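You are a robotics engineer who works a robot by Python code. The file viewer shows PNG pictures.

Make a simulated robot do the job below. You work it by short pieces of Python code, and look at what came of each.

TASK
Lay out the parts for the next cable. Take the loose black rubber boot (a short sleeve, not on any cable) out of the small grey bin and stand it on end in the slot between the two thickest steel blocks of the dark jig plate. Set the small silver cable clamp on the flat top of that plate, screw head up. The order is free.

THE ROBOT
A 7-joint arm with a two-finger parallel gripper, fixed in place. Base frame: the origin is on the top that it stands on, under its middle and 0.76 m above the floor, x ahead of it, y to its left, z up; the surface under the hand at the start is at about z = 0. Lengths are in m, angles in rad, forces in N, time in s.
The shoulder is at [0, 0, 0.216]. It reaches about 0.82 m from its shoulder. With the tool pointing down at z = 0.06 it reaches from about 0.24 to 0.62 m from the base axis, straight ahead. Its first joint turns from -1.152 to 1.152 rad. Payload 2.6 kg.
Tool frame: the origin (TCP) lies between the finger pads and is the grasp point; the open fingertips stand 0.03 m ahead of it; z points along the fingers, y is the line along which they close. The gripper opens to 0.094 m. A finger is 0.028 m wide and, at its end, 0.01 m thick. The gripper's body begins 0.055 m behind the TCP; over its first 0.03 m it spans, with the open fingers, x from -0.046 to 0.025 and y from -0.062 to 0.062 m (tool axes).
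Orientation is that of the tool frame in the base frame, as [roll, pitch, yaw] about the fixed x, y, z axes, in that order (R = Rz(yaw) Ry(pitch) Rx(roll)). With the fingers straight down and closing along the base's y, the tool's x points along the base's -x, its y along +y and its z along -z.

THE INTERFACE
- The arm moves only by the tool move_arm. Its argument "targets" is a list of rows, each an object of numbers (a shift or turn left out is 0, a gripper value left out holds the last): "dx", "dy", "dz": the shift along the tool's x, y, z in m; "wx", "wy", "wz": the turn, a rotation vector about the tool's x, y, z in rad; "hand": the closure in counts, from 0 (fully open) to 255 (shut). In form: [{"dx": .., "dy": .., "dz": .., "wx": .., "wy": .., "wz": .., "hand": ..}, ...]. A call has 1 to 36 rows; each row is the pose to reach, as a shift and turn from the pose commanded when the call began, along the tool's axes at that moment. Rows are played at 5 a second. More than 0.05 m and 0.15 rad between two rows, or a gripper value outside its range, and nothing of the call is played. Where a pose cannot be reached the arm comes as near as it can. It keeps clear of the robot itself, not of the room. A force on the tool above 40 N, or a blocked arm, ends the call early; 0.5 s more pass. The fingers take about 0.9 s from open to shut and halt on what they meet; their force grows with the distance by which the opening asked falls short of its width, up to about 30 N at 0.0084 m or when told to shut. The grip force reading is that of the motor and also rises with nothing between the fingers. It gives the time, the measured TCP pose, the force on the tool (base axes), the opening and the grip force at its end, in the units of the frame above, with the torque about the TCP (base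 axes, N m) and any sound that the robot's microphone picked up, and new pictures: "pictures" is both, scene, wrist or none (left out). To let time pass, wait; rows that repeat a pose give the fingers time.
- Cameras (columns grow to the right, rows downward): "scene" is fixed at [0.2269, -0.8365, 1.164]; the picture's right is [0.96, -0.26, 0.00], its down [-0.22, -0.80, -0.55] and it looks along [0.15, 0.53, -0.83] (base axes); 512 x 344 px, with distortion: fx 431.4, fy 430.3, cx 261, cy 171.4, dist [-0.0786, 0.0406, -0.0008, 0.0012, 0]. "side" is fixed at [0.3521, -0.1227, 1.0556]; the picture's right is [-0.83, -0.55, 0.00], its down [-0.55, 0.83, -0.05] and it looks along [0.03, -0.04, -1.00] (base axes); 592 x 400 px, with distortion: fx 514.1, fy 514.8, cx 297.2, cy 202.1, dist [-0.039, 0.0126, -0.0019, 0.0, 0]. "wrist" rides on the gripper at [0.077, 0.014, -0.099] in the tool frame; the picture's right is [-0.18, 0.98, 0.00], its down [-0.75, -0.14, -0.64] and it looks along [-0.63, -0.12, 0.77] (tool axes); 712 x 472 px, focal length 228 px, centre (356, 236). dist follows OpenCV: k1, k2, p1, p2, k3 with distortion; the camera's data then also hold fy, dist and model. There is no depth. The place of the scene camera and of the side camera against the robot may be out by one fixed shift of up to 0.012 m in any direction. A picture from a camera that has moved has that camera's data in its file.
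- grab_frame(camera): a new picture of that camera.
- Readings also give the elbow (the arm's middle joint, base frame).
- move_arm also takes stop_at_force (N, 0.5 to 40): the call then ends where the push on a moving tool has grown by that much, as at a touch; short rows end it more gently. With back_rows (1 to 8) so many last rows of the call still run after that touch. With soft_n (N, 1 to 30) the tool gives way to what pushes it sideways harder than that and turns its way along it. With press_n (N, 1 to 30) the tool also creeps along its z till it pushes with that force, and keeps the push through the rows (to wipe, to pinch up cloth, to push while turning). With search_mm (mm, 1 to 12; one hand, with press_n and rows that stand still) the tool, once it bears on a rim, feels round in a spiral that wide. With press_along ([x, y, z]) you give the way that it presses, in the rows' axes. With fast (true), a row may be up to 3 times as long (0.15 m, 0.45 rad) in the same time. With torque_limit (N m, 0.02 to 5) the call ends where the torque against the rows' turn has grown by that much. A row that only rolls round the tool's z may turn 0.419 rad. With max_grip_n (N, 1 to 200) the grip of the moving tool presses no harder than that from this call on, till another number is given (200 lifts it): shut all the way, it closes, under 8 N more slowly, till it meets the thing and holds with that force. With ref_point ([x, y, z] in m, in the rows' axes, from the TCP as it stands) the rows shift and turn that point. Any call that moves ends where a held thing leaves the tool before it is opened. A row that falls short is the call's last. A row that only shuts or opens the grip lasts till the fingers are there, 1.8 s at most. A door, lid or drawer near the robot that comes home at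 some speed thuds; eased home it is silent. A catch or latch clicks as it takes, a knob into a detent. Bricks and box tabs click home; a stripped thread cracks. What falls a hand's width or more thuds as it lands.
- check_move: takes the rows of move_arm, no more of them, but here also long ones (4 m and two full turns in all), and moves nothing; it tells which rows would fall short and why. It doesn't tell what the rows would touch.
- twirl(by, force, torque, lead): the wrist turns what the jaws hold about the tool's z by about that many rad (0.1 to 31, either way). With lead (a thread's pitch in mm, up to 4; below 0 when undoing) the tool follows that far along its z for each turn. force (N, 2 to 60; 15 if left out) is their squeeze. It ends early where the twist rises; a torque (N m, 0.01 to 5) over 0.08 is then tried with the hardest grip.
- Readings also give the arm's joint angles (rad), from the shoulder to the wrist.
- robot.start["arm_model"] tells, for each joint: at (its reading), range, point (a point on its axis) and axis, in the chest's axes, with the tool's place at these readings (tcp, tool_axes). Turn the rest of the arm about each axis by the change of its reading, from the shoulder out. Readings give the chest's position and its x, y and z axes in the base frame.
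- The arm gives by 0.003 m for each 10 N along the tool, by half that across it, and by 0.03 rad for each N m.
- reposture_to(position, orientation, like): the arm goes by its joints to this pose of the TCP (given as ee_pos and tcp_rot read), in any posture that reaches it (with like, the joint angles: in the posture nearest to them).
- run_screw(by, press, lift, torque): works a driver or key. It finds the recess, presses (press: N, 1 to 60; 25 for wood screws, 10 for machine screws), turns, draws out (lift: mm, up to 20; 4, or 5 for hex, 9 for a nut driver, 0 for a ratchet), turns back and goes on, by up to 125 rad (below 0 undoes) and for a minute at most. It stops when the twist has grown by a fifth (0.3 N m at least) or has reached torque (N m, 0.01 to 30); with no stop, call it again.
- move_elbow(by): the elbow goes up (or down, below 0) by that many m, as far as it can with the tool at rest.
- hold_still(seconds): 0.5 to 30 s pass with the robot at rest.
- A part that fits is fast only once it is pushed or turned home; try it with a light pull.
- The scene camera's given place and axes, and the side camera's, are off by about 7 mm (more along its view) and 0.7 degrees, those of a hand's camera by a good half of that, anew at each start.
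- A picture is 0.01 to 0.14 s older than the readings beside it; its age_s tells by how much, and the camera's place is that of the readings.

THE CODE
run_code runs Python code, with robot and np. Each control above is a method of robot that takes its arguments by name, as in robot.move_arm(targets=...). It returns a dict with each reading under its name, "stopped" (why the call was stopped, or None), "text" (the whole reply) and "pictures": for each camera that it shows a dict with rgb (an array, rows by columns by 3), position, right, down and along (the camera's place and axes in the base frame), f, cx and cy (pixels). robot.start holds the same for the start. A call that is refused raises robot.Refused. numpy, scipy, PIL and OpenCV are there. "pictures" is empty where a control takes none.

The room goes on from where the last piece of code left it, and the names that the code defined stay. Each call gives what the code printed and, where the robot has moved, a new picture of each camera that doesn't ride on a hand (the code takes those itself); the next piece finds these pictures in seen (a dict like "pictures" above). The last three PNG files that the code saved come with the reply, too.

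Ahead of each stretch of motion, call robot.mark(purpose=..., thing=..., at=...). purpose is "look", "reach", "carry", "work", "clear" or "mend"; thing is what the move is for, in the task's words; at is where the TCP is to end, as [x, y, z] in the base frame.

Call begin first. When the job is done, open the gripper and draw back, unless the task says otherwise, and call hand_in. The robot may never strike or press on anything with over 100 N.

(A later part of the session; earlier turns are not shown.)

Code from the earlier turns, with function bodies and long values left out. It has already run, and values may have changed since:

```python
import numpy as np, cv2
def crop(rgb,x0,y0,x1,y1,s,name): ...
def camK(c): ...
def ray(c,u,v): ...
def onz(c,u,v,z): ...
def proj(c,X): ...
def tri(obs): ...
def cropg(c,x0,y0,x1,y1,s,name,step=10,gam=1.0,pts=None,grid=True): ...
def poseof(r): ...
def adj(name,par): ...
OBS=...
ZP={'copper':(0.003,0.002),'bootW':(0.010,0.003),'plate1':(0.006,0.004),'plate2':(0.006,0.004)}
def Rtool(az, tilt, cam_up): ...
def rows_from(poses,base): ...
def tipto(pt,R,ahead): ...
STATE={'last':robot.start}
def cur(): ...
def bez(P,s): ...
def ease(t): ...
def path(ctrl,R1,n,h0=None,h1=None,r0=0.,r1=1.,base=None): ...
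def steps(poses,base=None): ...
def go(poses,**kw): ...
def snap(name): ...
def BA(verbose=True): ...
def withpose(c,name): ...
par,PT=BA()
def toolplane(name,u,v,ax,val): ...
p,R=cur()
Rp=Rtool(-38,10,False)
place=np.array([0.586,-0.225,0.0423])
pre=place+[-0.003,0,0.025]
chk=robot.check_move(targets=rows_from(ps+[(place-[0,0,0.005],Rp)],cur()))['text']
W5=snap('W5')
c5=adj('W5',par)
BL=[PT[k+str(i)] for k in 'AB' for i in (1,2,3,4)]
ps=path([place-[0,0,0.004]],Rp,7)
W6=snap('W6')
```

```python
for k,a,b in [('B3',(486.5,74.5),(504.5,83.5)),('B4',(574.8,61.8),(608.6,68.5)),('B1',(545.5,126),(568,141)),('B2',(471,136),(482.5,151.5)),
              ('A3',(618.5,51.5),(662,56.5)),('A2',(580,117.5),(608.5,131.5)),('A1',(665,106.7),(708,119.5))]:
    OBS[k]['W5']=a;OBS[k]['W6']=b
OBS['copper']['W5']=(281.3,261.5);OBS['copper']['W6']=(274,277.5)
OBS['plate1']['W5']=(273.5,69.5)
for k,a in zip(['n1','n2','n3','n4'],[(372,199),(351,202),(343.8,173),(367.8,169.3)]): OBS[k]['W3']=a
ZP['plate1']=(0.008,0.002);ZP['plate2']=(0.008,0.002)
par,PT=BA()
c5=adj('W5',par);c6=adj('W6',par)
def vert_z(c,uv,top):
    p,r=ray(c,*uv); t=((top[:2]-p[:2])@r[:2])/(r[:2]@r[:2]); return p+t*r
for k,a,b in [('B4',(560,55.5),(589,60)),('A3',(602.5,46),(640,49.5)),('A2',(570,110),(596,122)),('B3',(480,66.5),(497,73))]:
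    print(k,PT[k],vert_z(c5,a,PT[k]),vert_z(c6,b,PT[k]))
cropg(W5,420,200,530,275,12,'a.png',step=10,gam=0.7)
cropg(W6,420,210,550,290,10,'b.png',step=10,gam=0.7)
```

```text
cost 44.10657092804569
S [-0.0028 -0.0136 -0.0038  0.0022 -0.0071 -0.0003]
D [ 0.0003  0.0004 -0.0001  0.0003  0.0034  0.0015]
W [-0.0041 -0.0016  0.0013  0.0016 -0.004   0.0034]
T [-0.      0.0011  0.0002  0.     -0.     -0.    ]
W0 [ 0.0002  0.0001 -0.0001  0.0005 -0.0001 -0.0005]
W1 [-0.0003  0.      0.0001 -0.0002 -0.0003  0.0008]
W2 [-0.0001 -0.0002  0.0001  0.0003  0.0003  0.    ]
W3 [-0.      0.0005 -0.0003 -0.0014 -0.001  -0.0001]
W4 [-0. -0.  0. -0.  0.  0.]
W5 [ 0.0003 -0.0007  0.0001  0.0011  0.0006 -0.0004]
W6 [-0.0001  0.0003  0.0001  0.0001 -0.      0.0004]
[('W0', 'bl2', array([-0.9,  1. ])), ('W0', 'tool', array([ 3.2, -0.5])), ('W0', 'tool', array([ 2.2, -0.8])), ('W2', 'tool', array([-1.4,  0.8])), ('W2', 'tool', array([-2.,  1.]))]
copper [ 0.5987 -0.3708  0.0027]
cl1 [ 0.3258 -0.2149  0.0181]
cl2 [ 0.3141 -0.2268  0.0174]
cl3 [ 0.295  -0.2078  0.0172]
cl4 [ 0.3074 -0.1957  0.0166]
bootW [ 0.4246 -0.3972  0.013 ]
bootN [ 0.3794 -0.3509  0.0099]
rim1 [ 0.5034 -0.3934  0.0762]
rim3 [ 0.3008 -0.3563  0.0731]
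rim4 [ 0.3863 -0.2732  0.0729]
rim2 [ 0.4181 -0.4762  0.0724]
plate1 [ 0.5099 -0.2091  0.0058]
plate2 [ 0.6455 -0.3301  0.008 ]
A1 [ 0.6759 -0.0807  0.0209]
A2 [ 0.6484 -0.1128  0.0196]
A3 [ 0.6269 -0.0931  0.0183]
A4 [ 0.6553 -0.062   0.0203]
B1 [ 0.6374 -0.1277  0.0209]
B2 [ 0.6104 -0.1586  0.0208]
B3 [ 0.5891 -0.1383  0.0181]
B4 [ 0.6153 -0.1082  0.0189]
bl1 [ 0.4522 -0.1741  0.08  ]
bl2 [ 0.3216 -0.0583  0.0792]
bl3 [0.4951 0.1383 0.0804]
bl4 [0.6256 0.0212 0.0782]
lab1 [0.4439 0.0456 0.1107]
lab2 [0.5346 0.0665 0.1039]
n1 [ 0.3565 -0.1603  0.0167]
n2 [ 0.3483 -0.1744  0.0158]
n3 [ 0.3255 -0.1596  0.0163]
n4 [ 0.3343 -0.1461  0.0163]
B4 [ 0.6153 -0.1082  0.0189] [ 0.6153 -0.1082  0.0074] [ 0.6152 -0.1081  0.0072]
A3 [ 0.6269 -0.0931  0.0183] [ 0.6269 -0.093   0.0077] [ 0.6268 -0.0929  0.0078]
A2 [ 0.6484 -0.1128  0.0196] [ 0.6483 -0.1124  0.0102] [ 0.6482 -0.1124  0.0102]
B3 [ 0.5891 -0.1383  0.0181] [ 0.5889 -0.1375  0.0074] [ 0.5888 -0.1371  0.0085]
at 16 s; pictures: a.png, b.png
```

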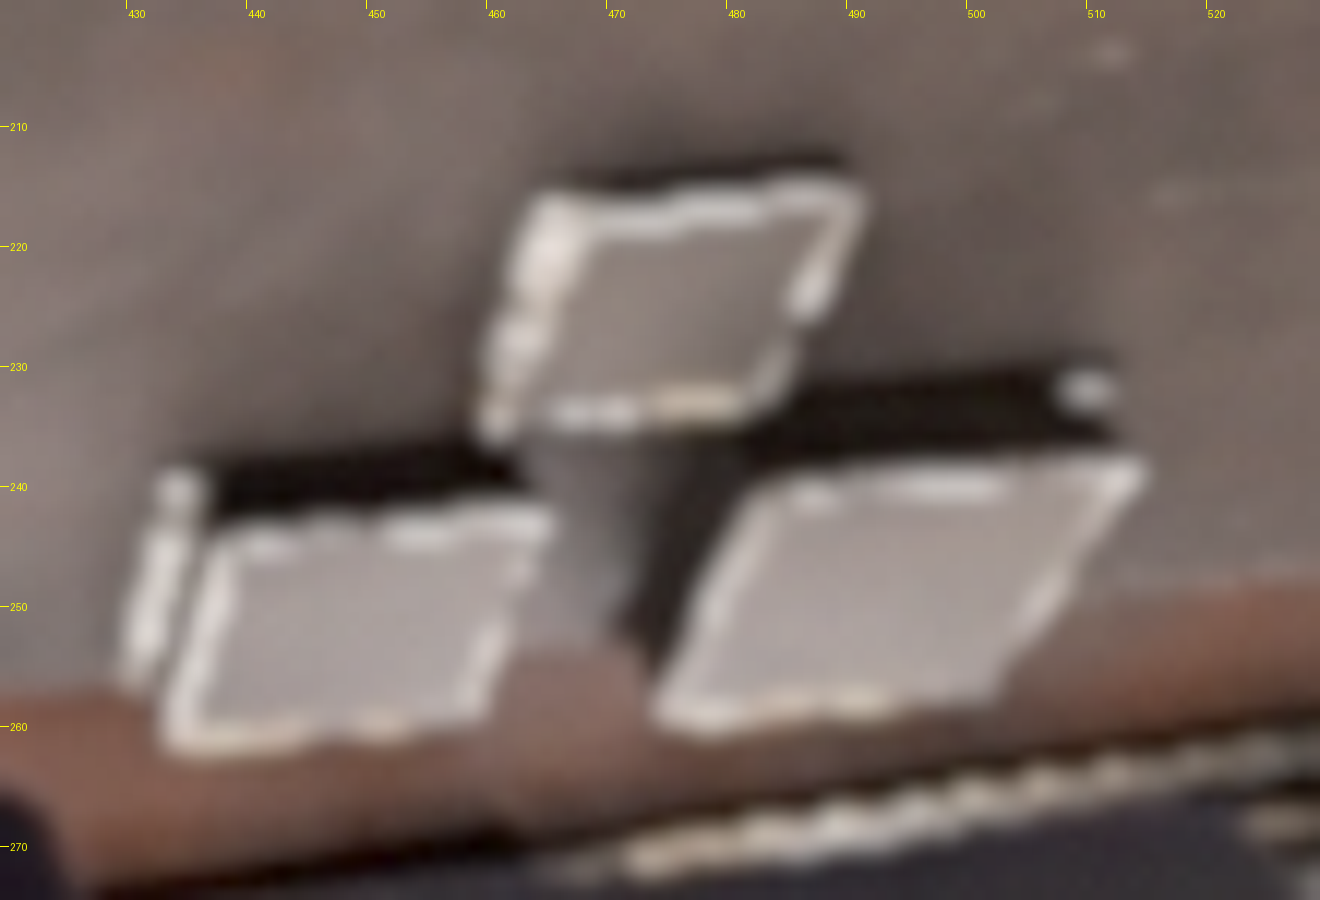

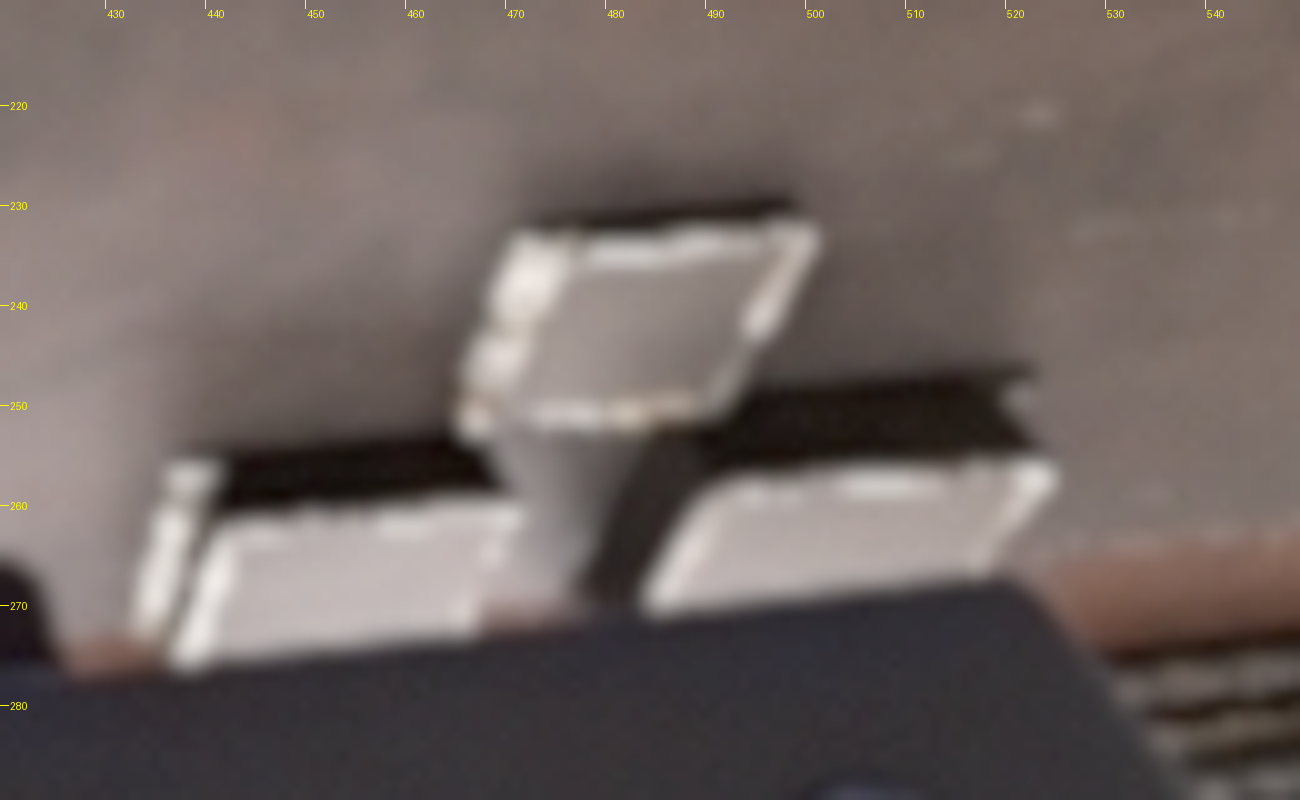

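```python
def thick(c,b,t,z0=0.0077):
    B=onz(c,*b,z0); T=vert_z(c,t,B); return B,round(T[2]-z0,4),np.round(np.linalg.norm(T[:2]-B[:2]),4)
print('C',thick(c5,(511.5,229.7),(515,237.3)),thick(c6,(521.5,246.5),(525.3,255.5)))
print('D',thick(c5,(437.5,237.5),(437.8,243.5)),thick(c6,(440,254.5),(441.5,261)))
print('E',thick(c5,(489.5,212),(491.5,214.8)),thick(c6,(498.5,228.8),(501.5,232)))
print('F',thick(c5,(566.5,129),(572.5,132.8)),thick(c6,(589,141),(598,147.5)))
print('B',thick(c5,(560,55.5),(574.8,61.8)),thick(c6,(589,60),(608.6,68.5)))
print('A',thick(c5,(602.5,46),(618.5,51.5)),thick(c6,(640,49.5),(662,56.5)))
sl=np.array([PT[k] for k in ('A2','A3','B1','B4')]);print(sl.mean(0),np.linalg.norm(PT['A2']-PT['B1']),np.linalg.norm(PT['A3']-PT['B4']))
```

```text
C (array([ 0.7391, -0.1777,  0.0077]), np.float64(0.009), np.float64(0.0009)) (array([ 0.7393, -0.1777,  0.0077]), np.float64(0.0092), np.float64(0.0012))
D (array([ 0.6934, -0.2305,  0.0077]), np.float64(0.007), np.float64(0.0015)) (array([ 0.6926, -0.2314,  0.0077]), np.float64(0.0069), np.float64(0.0005))
E (array([ 0.6985, -0.1811,  0.0077]), np.float64(0.0036), np.float64(0.0002)) (array([ 0.6983, -0.1811,  0.0077]), np.float64(0.0038), np.float64(0.0007))
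F (array([ 0.6628, -0.1161,  0.0077]), np.float64(0.0055), np.float64(0.0002)) (array([ 0.6614, -0.1161,  0.0077]), np.float64(0.007), np.float64(0.0))
B (array([ 0.6151, -0.1083,  0.0077]), np.float64(0.0115), np.float64(0.0)) (array([ 0.6148, -0.1083,  0.0077]), np.float64(0.0117), np.float64(0.0002))
A (array([ 0.6268, -0.093 ,  0.0077]), np.float64(0.0104), np.float64(0.0001)) (array([ 0.6269, -0.0929,  0.0077]), np.float64(0.0106), np.float64(0.0002))
[ 0.632  -0.1105  0.0194] 0.018540032719330274 0.019107613241959188
at 16 s; pictures: none, as the robot has not moved
```

```python
bW=PT['bootW'].copy();bN=PT['bootN'].copy()
b=bW-bN;b[2]=0;b/=np.linalg.norm(b);azb=np.degrees(np.arctan2(b[1],b[0]));print(azb)
Rb=Rtool(azb,20,False)
corner=bW-b*0.045;corner[2]=0.006
gb=corner-Rb@np.array([0.014,0,0.03]);print(gb)
preb=gb+[0,0,0.06]
p,R=cur()
robot.mark(purpose='clear',thing='small silver cable clamp',at=[float(v) for v in p+[0,0,0.05]])
r=robot.move_arm(targets=[{'hand':125}]);STATE['last']=r;print(r['text'])
p,R=cur()
ps=path([p+[-0.005,0,0.12],[0.52,-0.26,0.19],preb+[0.01,0.01,0.10],preb+[0,0,0.08],preb],Rb,17,r0=0.2,r1=0.85)
print(steps(ps)); print(np.array([q[0] for q in ps]))
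robot.mark(purpose='reach',thing='loose black rubber boot',at=[float(v) for v in gb])
if r['grip_width']>0.035:
    r=go(ps)
    W7=snap('W7');c7=adj('W7',par)
    cropg(W7,0,0,712,472,2,'a.png',step=50,gam=0.8,pts=proj(c7,[bW,bN]+[PT['rim%d'%i] for i in (1,2,3,4)]))
    cropg(W7,310,110,410,220,10,'b.png',step=10,gam=0.5,pts=proj(c7,[bW,bN]))
```

```text
-45.69183402260798
[ 0.3952 -0.367   0.039 ]
t: 17.1
ee_pos: [0.5866, -0.2239, 0.0453]
tcp_rot: [3.14, 0.178, 2.477]
force: [-0.1, 0.5, -0.1]
mean force: [-0.27, 0.47, 0.26]
torque: [-0.01, -0.02, -0.01]
grip_width: 0.0477
grip_force: 0.1
joint angles: [0.363, 1.136, 0.04, 0.787, -0.445, 1.237, 0.016]
elbow: [0.274, -0.1045, 0.3222]
joints allow a turn about the tool's z of: [3.316, -3.142]
chest position: [0.0004, -0.0003, 0.2167]
chest axes: [[1.0, 0.0, 0.0], [0.0, 1.0, 0.0], [0.0, 0.0, 1.0]]
stops so far: 1, the hardest at 44 N
[0.035 0.029]
[[ 0.5863 -0.2239  0.0512]
 [ 0.5848 -0.2244  0.0669]
 [ 0.5807 -0.2265  0.0887]
 [ 0.5724 -0.2314  0.1126]
 [ 0.5584 -0.2404  0.1354]
 [ 0.5384 -0.2542  0.1546]
 [ 0.5135 -0.2722  0.1688]
 [ 0.4861 -0.293   0.1776]
 [ 0.4592 -0.314   0.1807]
 [ 0.4358 -0.3329  0.1783]
 [ 0.4178 -0.3476  0.1708]
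 [ 0.4059 -0.3577  0.1589]
 [ 0.3993 -0.3634  0.144 ]
 [ 0.3963 -0.366   0.128 ]
 [ 0.3954 -0.3669  0.1134]
 [ 0.3952 -0.367   0.1029]
 [ 0.3952 -0.367   0.099 ]]
t: 20.7
ee_pos: [0.3935, -0.3656, 0.0976]
tcp_rot: [-3.14, 0.345, 2.346]
force: [-0.2, 0.0, 0.7]
torque: [0.03, 0.01, -0.02]
grip_width: 0.0477
grip_force: 0.2
joint angles: [0.744, 0.632, 0.002, 1.583, -0.208, 0.679, -0.098]
elbow: [0.1494, -0.1377, 0.4533]
joints allow a turn about the tool's z of: [4.189, -3.142]
chest position: [0.0004, -0.0003, 0.2167]
chest axes: [[1.0, 0.0, 0.0], [0.0, 1.0, 0.0], [0.0, 0.0, 1.0]]
stops so far: 1, the hardest at 44 N
at 21 s; pictures: scene, side, a.png, b.png
```

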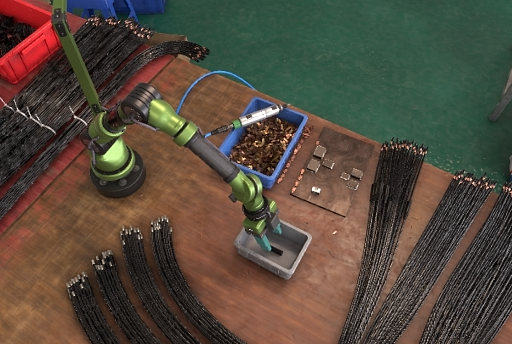

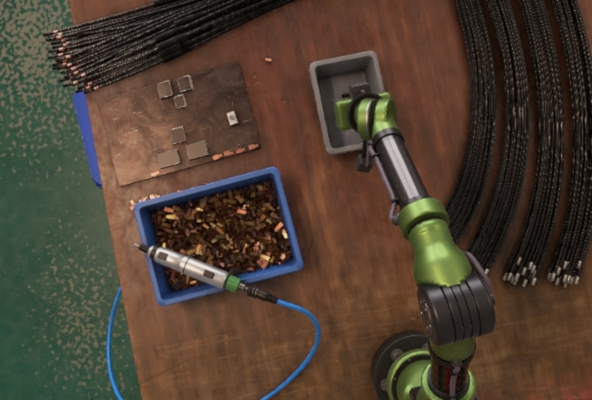

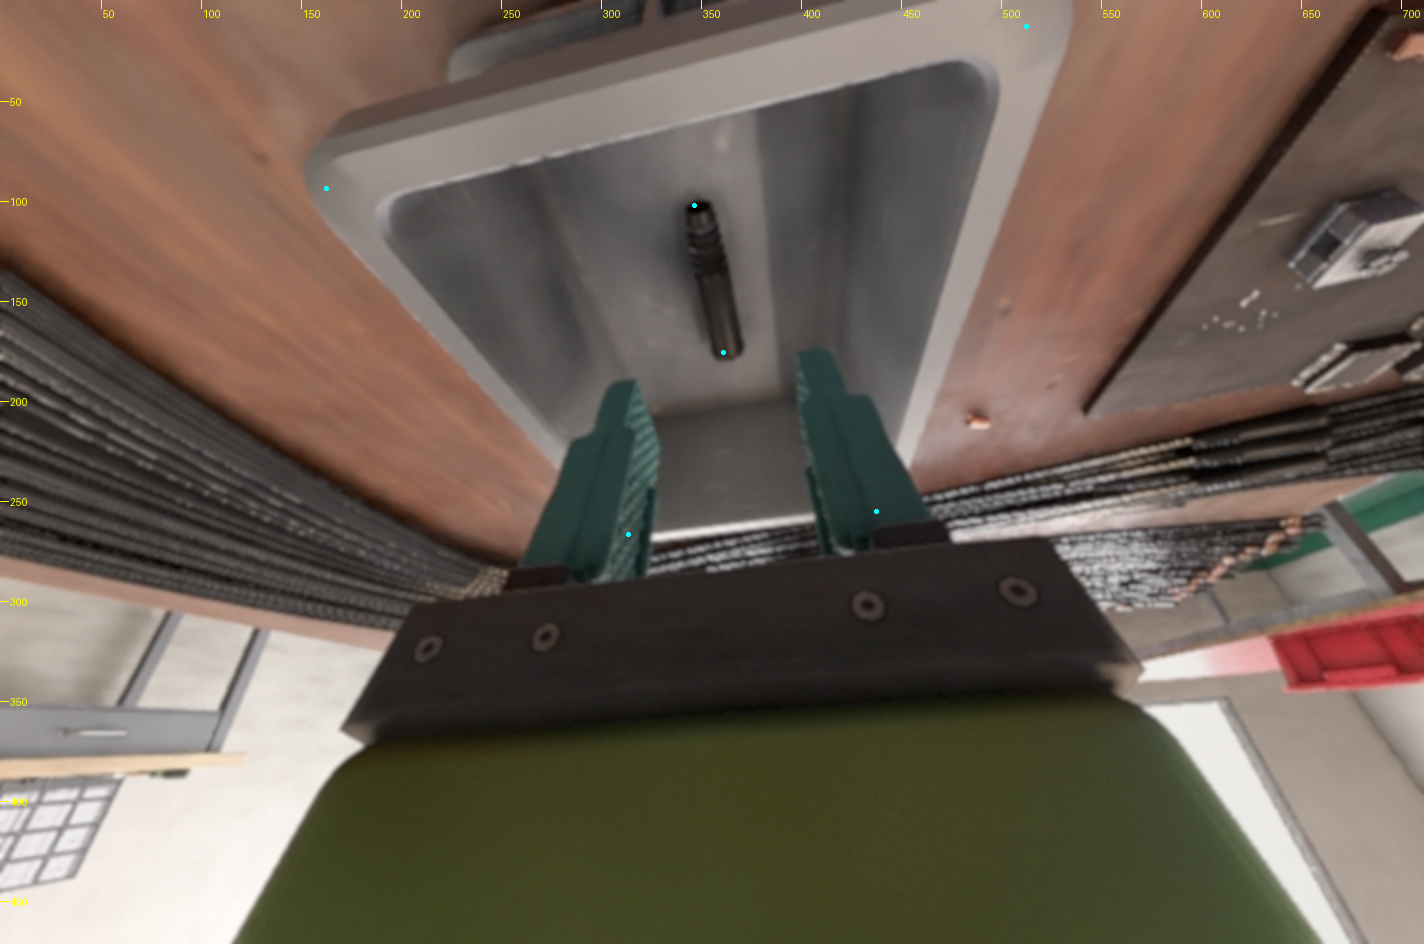

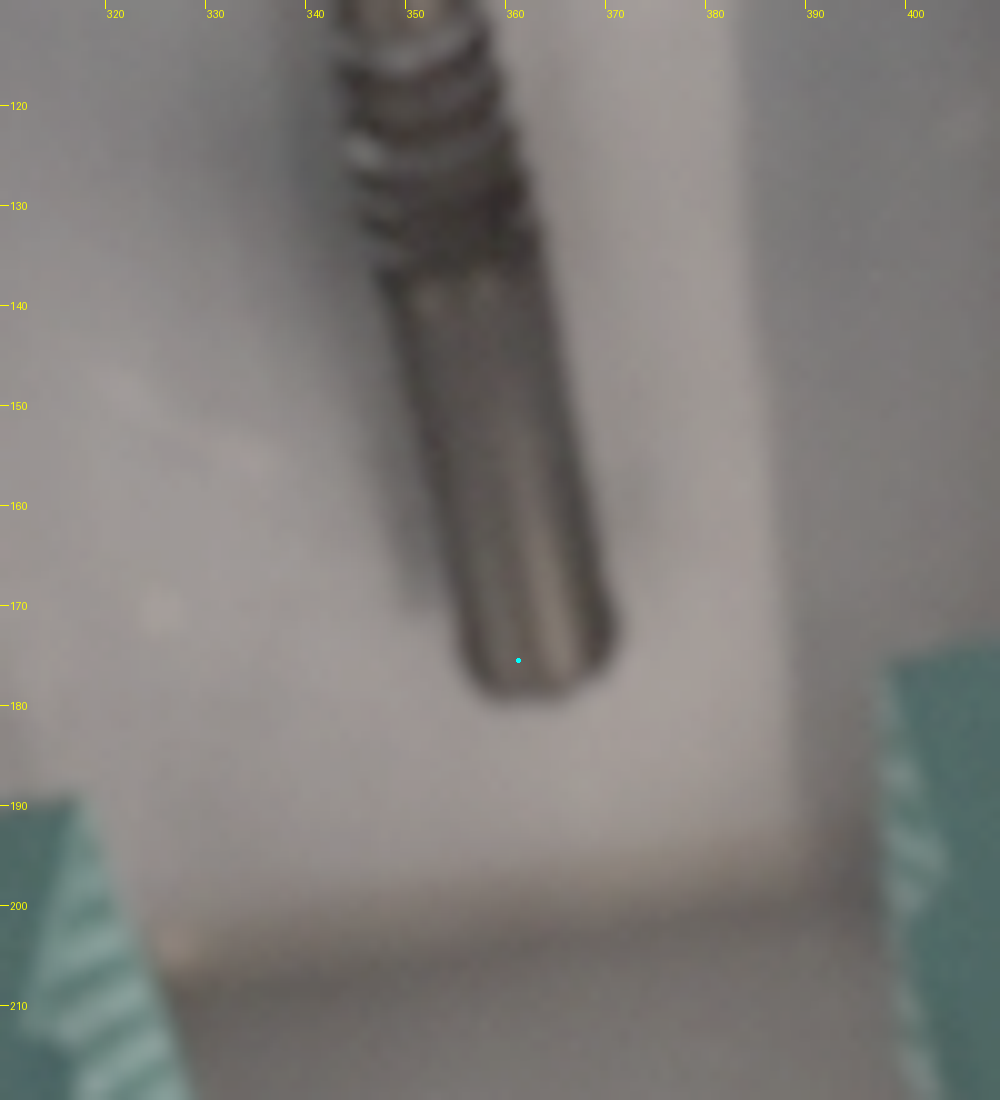

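```python
cropg(W7,320,55,400,190,9,'b.png',step=5,gam=0.45)
OBS['spot']={'D':(347.2,133.3),'S':(258.8,238.3),'W7':(361,71)}
OBS['copper']['W7']=(488.5,210.3)
OBS['plate2']['W7']=(543.5,206.5)
OBS['bootW']['W7']=(363.3,173.3)
OBS['bootN']['W7']=(348.7,102.3)
ZP['bootW']=(0.011,0.003)
par,PT=BA()
c7=adj('W7',par)
# silhouette width along the boot
g_=W7['rgb'].astype(float).mean(2)
for v in range(100,180,4):
    row=g_[v,330:385]; i=row.argmin(); lo=row[max(i-3,0):i+4].mean()
    dark=np.where(row<55)[0]
    if len(dark)==0: continue
    a,b_=330+dark[0]-.5,330+dark[-1]+.5
    A=onz(c7,a,v,0.011);B=onz(c7,b_,v,0.011);M=(A+B)/2
    print(v,a,b_,M,round(abs((A-B)@np.array([-b[1],b[0],0])),4),round((PT['bootW']-M)@b,4))
```

```text
cost 47.23243903658378
S [-0.0027 -0.0128 -0.0029  0.0023 -0.0072  0.0005]
D [ 0.0005 -0.0004 -0.      0.0009  0.0037  0.0021]
W [-0.004  -0.0014  0.0012  0.0023 -0.0035  0.0046]
T [-0.0002  0.0011  0.      0.      0.     -0.    ]
W0 [ 0.0003  0.0001 -0.0002  0.0004 -0.0004 -0.0006]
W1 [-0.0002  0.0001  0.0001 -0.0002 -0.0006  0.0007]
W2 [-0.0001 -0.0002  0.0001  0.0003  0.0003  0.    ]
W3 [-0.      0.0006 -0.0004 -0.0015 -0.001  -0.0001]
W4 [ 0.  0.  0. -0.  0. -0.]
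W5 [ 0.0003 -0.0005  0.0001  0.0011  0.0003 -0.0003]
W6 [-0.0001  0.0004  0.0001  0.0001 -0.0003  0.0005]
W7 [-0.0002 -0.0003  0.      0.0004  0.0015  0.0003]
[('W0', 'bl2', array([-0.9,  1. ])), ('W0', 'tool', array([ 3.3, -0.6])), ('W0', 'tool', array([ 2.3, -0.7])), ('W2', 'tool', array([-1.4,  0.7])), ('W2', 'tool', array([-1.9,  1. ]))]
copper [ 0.599  -0.3706  0.0033]
cl1 [ 0.3262 -0.2151  0.0182]
cl2 [ 0.3144 -0.227   0.0176]
cl3 [ 0.2953 -0.2079  0.0173]
cl4 [ 0.3077 -0.1959  0.0167]
bootW [ 0.4254 -0.3967  0.0115]
bootN [ 0.38   -0.3509  0.0103]
rim1 [ 0.5039 -0.3933  0.0764]
rim3 [ 0.3013 -0.3565  0.0731]
rim4 [ 0.3867 -0.2732  0.073 ]
rim2 [ 0.4187 -0.476   0.0726]
plate1 [ 0.5101 -0.2091  0.0061]
plate2 [ 0.6461 -0.3293  0.0076]
A1 [ 0.6762 -0.0805  0.0209]
A2 [ 0.6486 -0.1127  0.0196]
A3 [ 0.6271 -0.0929  0.0183]
A4 [ 0.6554 -0.0617  0.0205]
B1 [ 0.6377 -0.1276  0.0209]
B2 [ 0.6106 -0.1585  0.021 ]
B3 [ 0.5894 -0.1382  0.0181]
B4 [ 0.6156 -0.1081  0.0189]
bl1 [ 0.4525 -0.1741  0.0802]
bl2 [ 0.3217 -0.0585  0.0793]
bl3 [0.495  0.1384 0.0803]
bl4 [0.6257 0.0214 0.0783]
lab1 [0.4439 0.0456 0.1107]
lab2 [0.5346 0.0666 0.1039]
n1 [ 0.3568 -0.1605  0.0167]
n2 [ 0.3486 -0.1746  0.0158]
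n3 [ 0.3258 -0.1597  0.0163]
n4 [ 0.3346 -0.1462  0.0163]
spot [ 0.3767 -0.3321  0.0086]
100 343.5 354.5 [ 0.3792 -0.3493  0.011 ] 0.0071 0.0662
104 337.5 356.5 [ 0.3796 -0.3522  0.011 ] 0.0124 0.0639
108 336.5 357.5 [ 0.381  -0.3544  0.011 ] 0.0139 0.0613
112 335.5 359.5 [ 0.3828 -0.3566  0.011 ] 0.0161 0.0585
116 335.5 359.5 [ 0.3843 -0.359   0.011 ] 0.0164 0.0557
120 330.5 360.5 [ 0.3848 -0.3622  0.011 ] 0.0207 0.0531
124 330.5 362.5 [ 0.387  -0.3644  0.011 ] 0.0225 0.05
128 332.5 363.5 [ 0.3896 -0.3664  0.011 ] 0.0222 0.0467
132 334.5 364.5 [ 0.3923 -0.3685  0.011 ] 0.0218 0.0433
136 337.5 365.5 [ 0.3954 -0.3705  0.011 ] 0.0207 0.0397
140 339.5 365.5 [ 0.398 -0.373  0.011] 0.0196 0.0361
144 342.5 366.5 [ 0.4013 -0.3752  0.011 ] 0.0184 0.0322
148 344.5 366.5 [ 0.4041 -0.3778  0.011 ] 0.0172 0.0284
152 345.5 367.5 [ 0.407  -0.3806  0.011 ] 0.0175 0.0244
156 346.5 368.5 [ 0.41   -0.3835  0.011 ] 0.0179 0.0202
160 347.5 369.5 [ 0.4131 -0.3864  0.011 ] 0.0182 0.0159
164 348.5 370.5 [ 0.4164 -0.3895  0.011 ] 0.0186 0.0114
168 351.5 370.5 [ 0.4201 -0.3925  0.011 ] 0.0164 0.0067
172 354.5 371.5 [ 0.4244 -0.3954  0.011 ] 0.015 0.0016
176 355.5 370.5 [ 0.4273 -0.3994  0.011 ] 0.0135 -0.0032
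at 21 s; pictures: b.png
```

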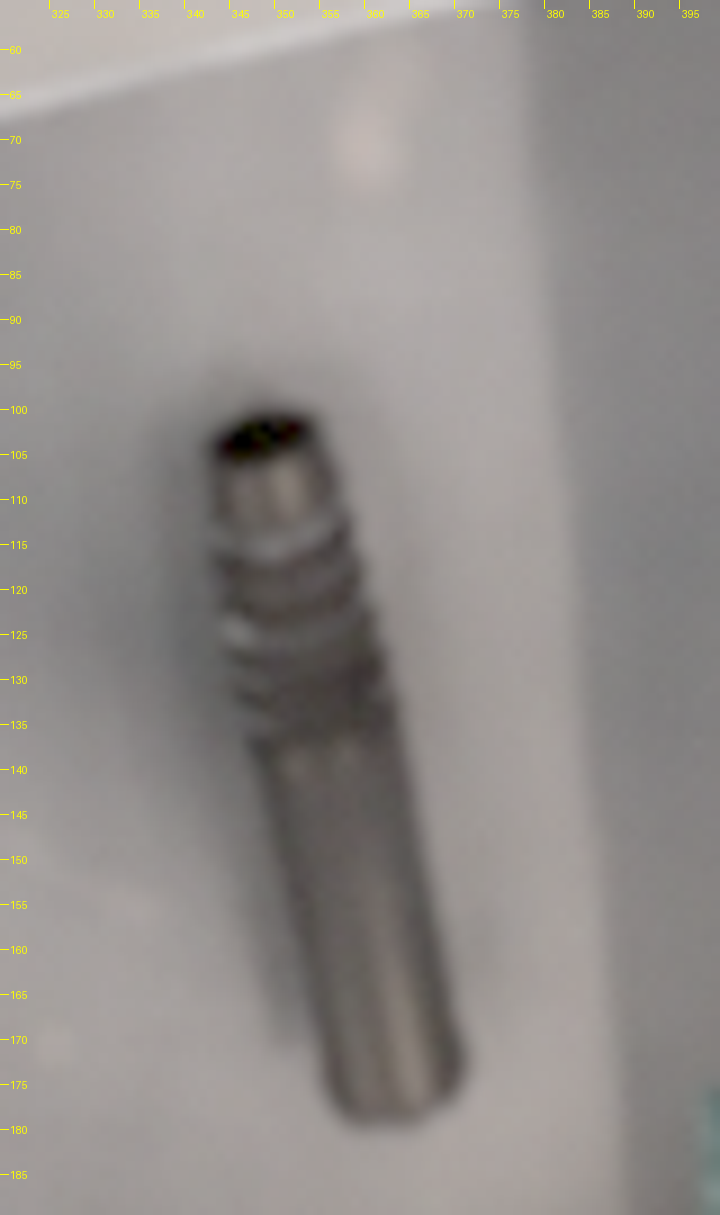

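```python
for l,r_,z in [((355.2,174.3),(371.5,171.3),0.0113),((347.2,137.5),(363.6,134.3),0.011),((344,125.5),(361.6,122.5),0.0107),((342.6,105),(355,101.5),0.0104)]:
    A=onz(c7,*l,z);B=onz(c7,*r_,z);M=(A+B)/2;print(M,np.linalg.norm(A-B),(PT['bootW']-M)@b,(M-PT['bootW'])@np.array([-b[1],b[0],0]))
print(onz(c7,364,179.8,0.0185))
bW=PT['bootW'].copy();bN=PT['bootN'].copy()
b=bW-bN;b[2]=0;b/=np.linalg.norm(b);azb=np.degrees(np.arctan2(b[1],b[0]));print(azb)
Rb=Rtool(azb,20,False)
corner=bW-b*0.047;corner[2]=0.0058
gb=corner-Rb@np.array([0.014,0,0.03]);print(gb)
endT=Rb.T@(bW-gb);axT=Rb.T@b;print(endT,axT)
slot=np.array([0.6322,-0.1103,0.008])
for phi in (40,48,55):
    Rs=Rtool(phi,70,True);ts=slot-Rs@endT
    print(phi,ts,Rs@axT,robot.check_move(targets=rows_from([(gb,Rb),(gb+[0,0,0.11],Rb),(ts+[-0.03,-0.03,0.12],Rs),(ts+[0,0,0.03],Rs),(ts,Rs)],cur()))['text'])
```

```text
[ 0.425  -0.3958  0.0113] 0.01488053270201218 0.000920216275155852 0.0003318780518317007
[ 0.3978 -0.3689  0.011 ] 0.012632991787058262 0.039126641916294766 -0.00031747401983909585
[ 0.3909 -0.3621  0.0107] 0.01286322488420155 0.048855304454395614 -0.0005230131771976501
[ 0.3805 -0.3514  0.0104] 0.008563050113367403 0.06380594986951063 -0.00048415952932777926
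[ 0.4259 -0.3969  0.0185]
-45.287109550223136
[ 0.3944 -0.3654  0.0388]
[-0.0321  0.      0.0407] [-0.9397 -0.      0.342 ]
40 [ 0.6113 -0.1279  0.0521] [-0.  0. -1.] every row is in reach
48 [ 0.6139 -0.1306  0.0521] [-0.  0. -1.] every row is in reach
55 [ 0.6165 -0.1327  0.0521] [-0.  0. -1.] every row is in reach
at 21 s; pictures: scene, side
```

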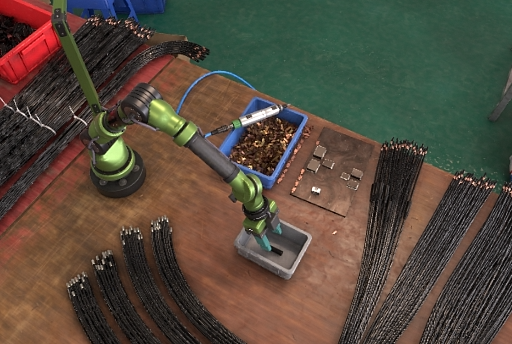

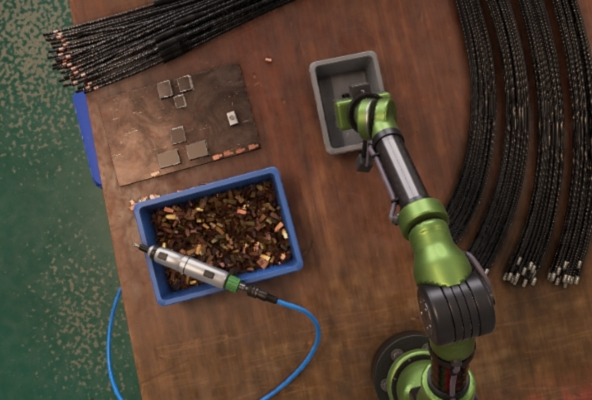

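```python
base=(preb,ps[-1][1])
tg=gb-[0,0,0.0018]
ps=path([tg],Rb,6,base=base)
robot.mark(purpose='reach',thing='loose black rubber boot',at=[float(v) for v in gb])
r=robot.move_arm(targets=rows_from(ps,base),stop_at_force=3);STATE['last']=r;print(r['text'])
p,R=cur();print('corner',p+R@np.array([0.014,0,0.03]),'boot end in tool',R.T@(bW-p),R.T@b)
W8=snap('W8');c8=adj('W8',par)
cropg(W8,270,110,450,290,6,'a.png',step=10,gam=0.55,pts=proj(c8,[bW,bN]))
```

```text
t: 23.7
ee_pos: [0.3936, -0.3662, 0.037]
tcp_rot: [3.141, 0.343, 2.345]
force: [0.0, -0.2, 0.6]
torque: [0.01, 0.04, 0.01]
grip_width: 0.0477
grip_force: 0.0
joint angles: [0.74, 0.745, -0.003, 1.611, -0.168, 0.511, -0.045]
elbow: [0.1692, -0.1577, 0.4226]
joints allow a turn about the tool's z of: [4.189, -3.316]
chest position: [0.0004, -0.0003, 0.2167]
chest axes: [[1.0, 0.0, 0.0], [0.0, 1.0, 0.0], [0.0, 0.0, 1.0]]
stops so far: 1, the hardest at 44 N
corner [ 0.3914 -0.364   0.004 ] boot end in tool [-0.0329  0.0014  0.0389] [-0.9417  0.006   0.3363]
at 24 s; pictures: scene, side, a.png
```

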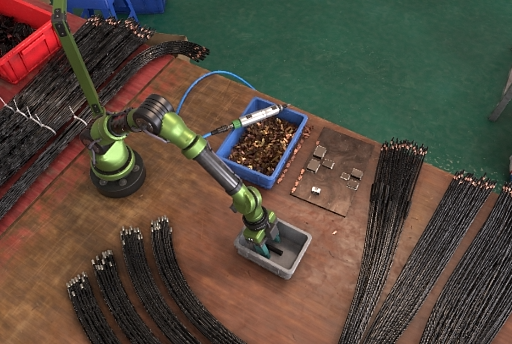

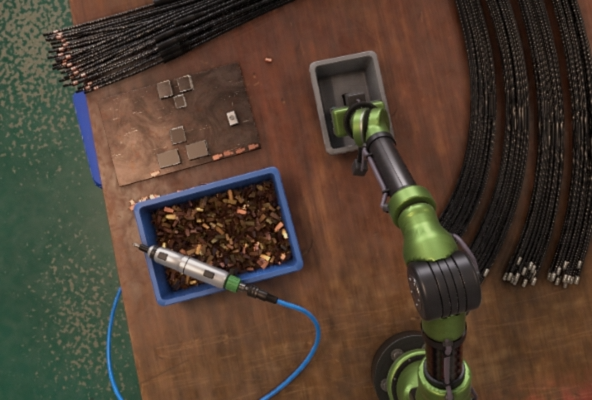

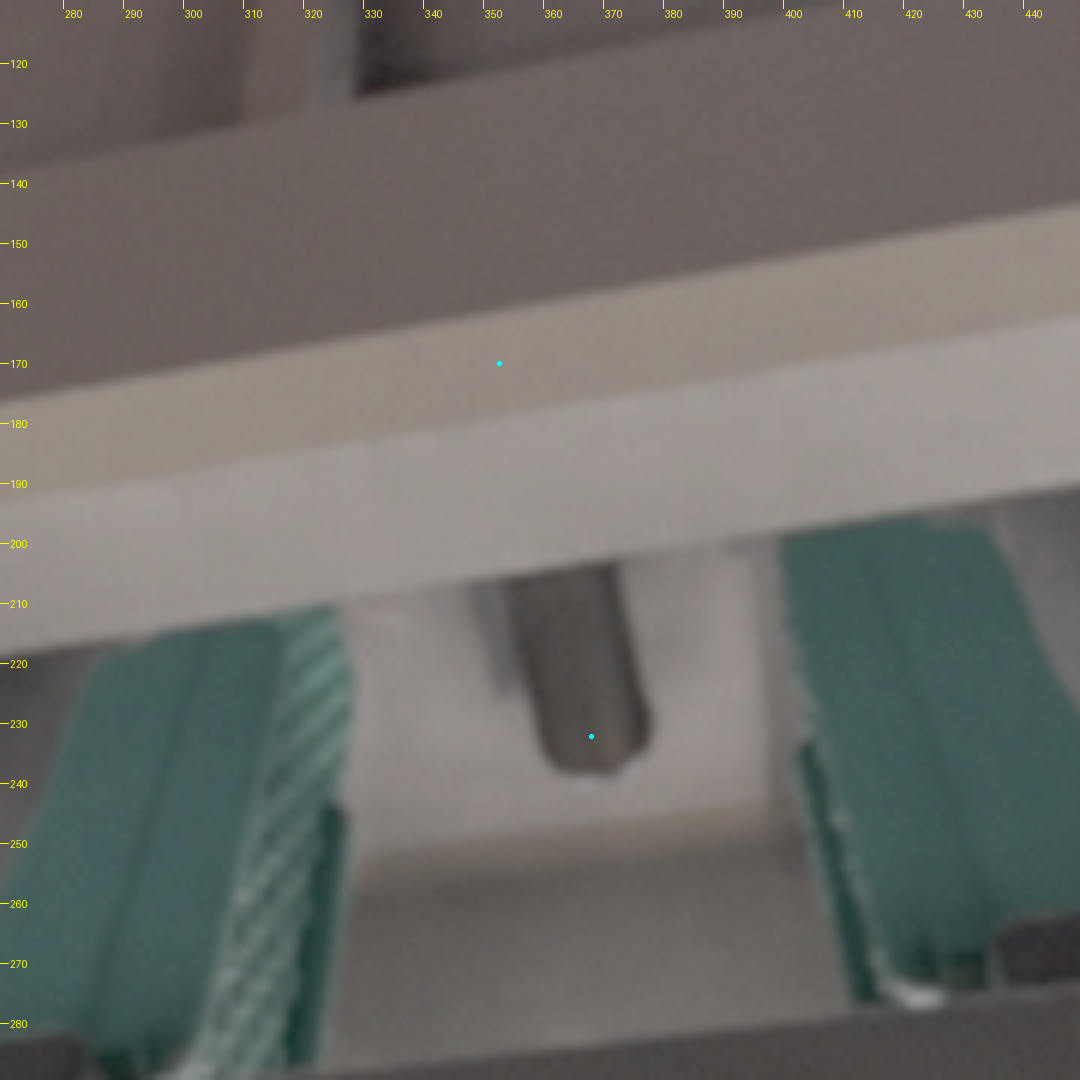

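```python
r=robot.move_arm(targets=[{'hand':255}],max_grip_n=20);STATE['last']=r;print(r['text'])
p,R=cur();print('corner',p+R@np.array([0.014,0,0.03]),'boot end in tool',R.T@(bW-p),R.T@b)
endT=R.T@(bW-p);axT=R.T@b
W9=snap('W9');c9=adj('W9',par)
cropg(W9,290,150,430,290,7,'a.png',step=10,gam=0.55,pts=proj(c9,[bW,bN]))
```

```text
t: 25.4
ee_pos: [0.3936, -0.3661, 0.037]
tcp_rot: [3.141, 0.345, 2.346]
force: [-0.8, 0.2, 0.2]
mean force: [0.05, 0.11, 0.17]
torque: [-0.02, 0.01, -0.01]
grip_width: 0.0128
grip_force: 17.9
joint angles: [0.74, 0.745, -0.003, 1.611, -0.168, 0.511, -0.045]
elbow: [0.1692, -0.1577, 0.4226]
joints allow a turn about the tool's z of: [4.189, -3.316]
chest position: [0.0004, -0.0003, 0.2167]
chest axes: [[1.0, 0.0, 0.0], [0.0, 1.0, 0.0], [0.0, 0.0, 1.0]]
stops so far: 1, the hardest at 44 N
corner [ 0.3915 -0.3639  0.004 ] boot end in tool [-0.0329  0.0013  0.0389] [-0.9411  0.005   0.3382]
at 25 s; pictures: scene, side, a.png
```

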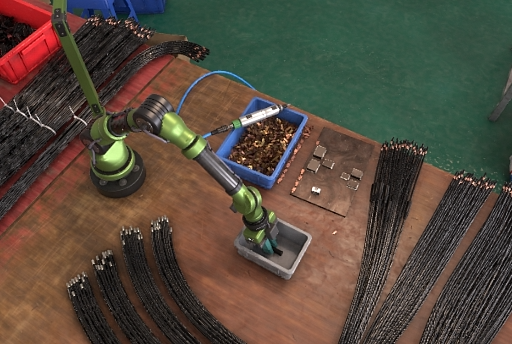

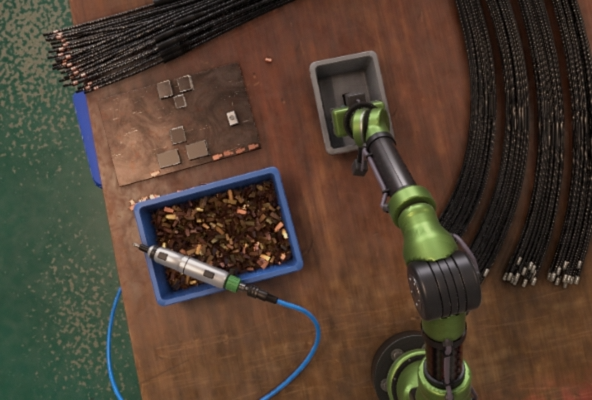

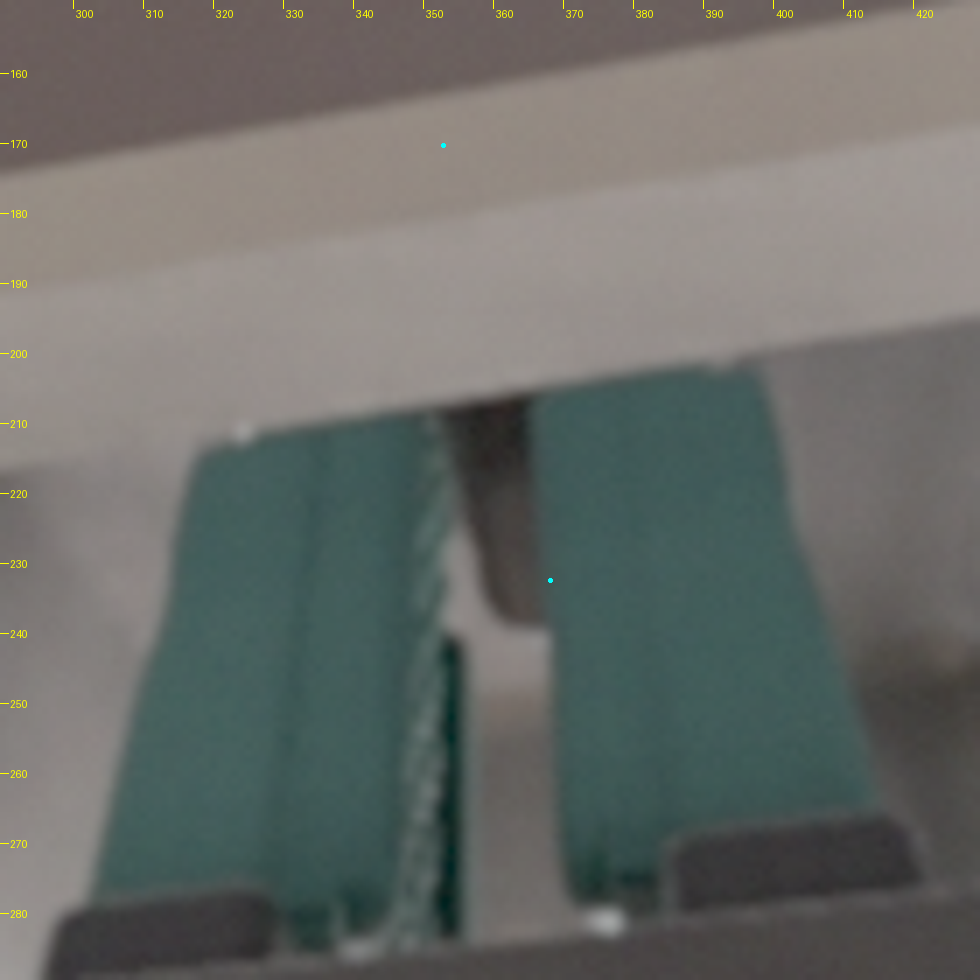

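```python
endT=np.array([-0.0329,0.0,0.0392]);axT=np.array([-0.9411,0,0.3382])
def boxpts(x0,x1,y0,y1,z0,z1,n=4): return np.array([[x,y,z] for x in np.linspace(x0,x1,n) for y in np.linspace(y0,y1,n) for z in np.linspace(z0,z1,n)])
sph=np.array([v/np.linalg.norm(v) for v in boxpts(-1,1,-1,1,-1,1,4)])
HP={'fing':boxpts(-.014,.014,-.022,.022,-.055,.03),'body':boxpts(-.026,.026,-.052,.052,-.125,-.055,6),'box':boxpts(-.046,-.02,-.02,.02,-.12,-.055),
    'cam':np.array([0.085,0.016,-0.109])+sph*0.022,'wrist':np.array([0,0,-0.2])+sph*0.056,'ring':np.array([0,0,-0.135])+sph*0.04,
    'boot':np.array([endT-axT*s+d for s in np.linspace(0,0.064,6) for d in sph[::5]*0.0075])}
def obb(c,az,hx,hy,z1): return (np.array(c),np.radians(az),hx,hy,z1)
rc=np.mean([PT['rim%d'%i][:2] for i in (1,2,3,4)],0);bc=np.mean([PT['bl%d'%i][:2] for i in (1,2,3,4)],0)
ug=np.array([np.cos(np.radians(-45.7)),np.sin(np.radians(-45.7))]);vg=np.array([-ug[1],ug[0]])
OB={'g1':obb(rc+ug*0.083,-45.7,0.006,0.066,0.076),'g2':obb(rc-ug*0.083,-45.7,0.006,0.066,0.075),'g3':obb(rc+vg*0.06,-45.7,0.089,0.006,0.076),'g4':obb(rc-vg*0.06,-45.7,0.089,0.006,0.075),
    'blue':obb(bc,-42,0.101,0.145,0.082),'clamp':obb([0.590,-0.227],-38,0.014,0.009,0.029),'plate':obb([0.68,-0.16],-42,0.091,0.15,0.008),
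    'B':obb([0.6133,-0.1331],-42,0.015,0.021,0.02),'A':obb([0.6518,-0.087],-42,0.015,0.021,0.02)}
def clear(poses,skip=()):
    out={}
    for i,q in enumerate(poses):
        for hn,H in HP.items():
            X=H@q[1].T+q[0]
            for on,(c,a,hx,hy,z1) in OB.items():
                d=X[:,:2]-c;u=d@[np.cos(a),np.sin(a)];v=d@[-np.sin(a),np.cos(a)]
                e=np.maximum(np.c_[abs(u)-hx,abs(v)-hy,X[:,2]-z1],0);m=np.linalg.norm(e,axis=1).min()
                if (hn,on) not in out or m<out[hn,on][0]: out[hn,on]=(round(float(m),3),i)
    return {k:v for k,v in out.items() if v[0]<0.03}
Rs=Rtool(48,70.2,True);print(Rs@axT)
ts=slot-Rs@endT;pres=ts+[0,0,0.023]
p,R=cur()
ps=path([p+[0,0,0.13],p+[0,0,0.2],[0.50,-0.27,0.2],pres+[-0.01,-0.012,0.09],pres],Rs,26,r0=0.2,r1=0.9)
print(steps(ps));print(np.array([q[0] for q in ps]));print(clear(ps));print(clear([(ts,Rs)]))
print(robot.check_move(targets=rows_from(ps+[(ts,Rs)],cur()))['text'])
```

```text
[-0.0004 -0.0004 -1.    ]
[0.032 0.169]
[[ 0.3936 -0.3661  0.0398]
 [ 0.3936 -0.3661  0.0478]
 [ 0.3937 -0.3661  0.0601]
 [ 0.3939 -0.3659  0.0759]
 [ 0.3945 -0.3653  0.0939]
 [ 0.3959 -0.364   0.113 ]
 [ 0.3986 -0.3614  0.1319]
 [ 0.4032 -0.3571  0.1496]
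 [ 0.4102 -0.3503  0.165 ]
 [ 0.42   -0.3407  0.1773]
 [ 0.4329 -0.328   0.186 ]
 [ 0.4486 -0.3122  0.1909]
 [ 0.4668 -0.2936  0.192 ]
 [ 0.4868 -0.2727  0.1895]
 [ 0.5078 -0.2505  0.1839]
 [ 0.5286 -0.228   0.1756]
 [ 0.5484 -0.2063  0.1652]
 [ 0.5661 -0.1864  0.1533]
 [ 0.5812 -0.1692  0.1404]
 [ 0.5932 -0.1553  0.1271]
 [ 0.6021 -0.1448  0.114 ]
 [ 0.6082 -0.1376  0.1018]
 [ 0.6119 -0.1331  0.0911]
 [ 0.6139 -0.1308  0.0827]
 [ 0.6147 -0.1297  0.0772]
 [ 0.615  -0.1294  0.0752]]
{('fing', 'g3'): (0.029, 5), ('body', 'g2'): (0.023, 0), ('body', 'g3'): (0.007, 0), ('body', 'g4'): (0.008, 0), ('body', 'blue'): (0.026, 23), ('box', 'clamp'): (0.028, 25), ('boot', 'plate'): (0.016, 25), ('boot', 'B'): (0.007, 25), ('boot', 'A'): (0.009, 25)}
{('fing', 'plate'): (0.021, 0), ('fing', 'B'): (0.011, 0), ('fing', 'A'): (0.015, 0), ('body', 'blue'): (0.026, 0), ('body', 'clamp'): (0.023, 0), ('box', 'clamp'): (0.014, 0), ('box', 'plate'): (0.02, 0), ('wrist', 'g3'): (0.028, 0), ('boot', 'plate'): (0.0, 0), ('boot', 'B'): (0.001, 0), ('boot', 'A'): (0.003, 0)}
every row is in reach
at 25 s; pictures: scene, side
```

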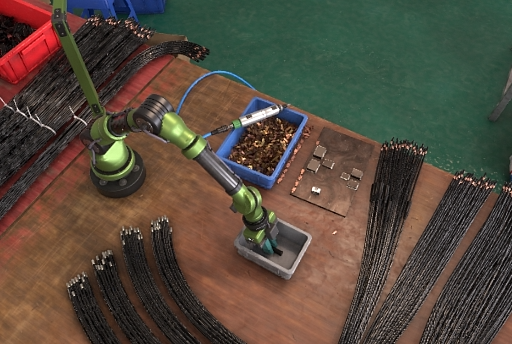

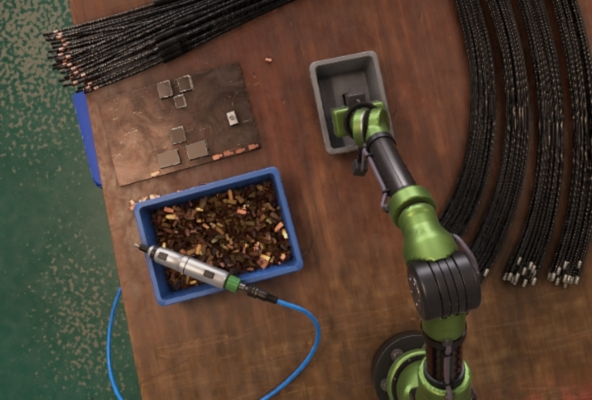

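```python
pres=ts+[0,0,0.025]
p,R=cur()
ps=path([p+[0,0,0.13],p+[0,0,0.2],[0.50,-0.27,0.2],pres+[-0.01,-0.012,0.09],pres],Rs,31,r0=0.19,r1=0.9)
print(steps(ps));print(clear(ps))
robot.mark(purpose='carry',thing='loose black rubber boot',at=[float(v) for v in ts])
r=go(ps)
print(pres)
W10=snap('W10');c10=adj('W10',par)
p,R=cur();E=p+R@endT;print('end',E,'axis',R@axT)
BL=[PT[k+str(i)] for k in 'AB' for i in (1,2,3,4)]
cropg(W10,0,0,712,472,2,'a.png',step=50,gam=0.8,pts=proj(c10,BL+[E]))
cropg(W10,300,145,430,300,8,'b.png',step=10,gam=0.55,pts=proj(c10,BL+[E,E-R@axT*0.064]))
```

```text
[0.027 0.14 ]
{('fing', 'g3'): (0.029, 6), ('body', 'g2'): (0.022, 0), ('body', 'g3'): (0.006, 0), ('body', 'g4'): (0.007, 0), ('body', 'blue'): (0.026, 28), ('boot', 'plate'): (0.018, 30), ('boot', 'B'): (0.008, 30), ('boot', 'A'): (0.01, 30)}
t: 32.0
ee_pos: [0.6144, -0.1269, 0.0757]
tcp_rot: [3.132, -1.222, 0.85]
force: [0.7, 0.3, 0.3]
torque: [0.0, -0.01, 0.01]
grip_width: 0.0128
grip_force: 18.4
joint angles: [0.646, 1.18, 0.283, 1.073, 0.834, 1.239, 0.672]
elbow: [0.2402, -0.1712, 0.3091]
joints allow a turn about the tool's z of: [2.443, -4.538]
chest position: [0.0004, -0.0003, 0.2167]
chest axes: [[1.0, 0.0, 0.0], [0.0, 1.0, 0.0], [0.0, 0.0, 1.0]]
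stops so far: 1, the hardest at 44 N
[ 0.615  -0.1294  0.0772]
end [ 0.6316 -0.1079  0.0314] axis [-0.0001 -0.005  -1.    ]
at 32 s; pictures: scene, side, a.png, b.png
```

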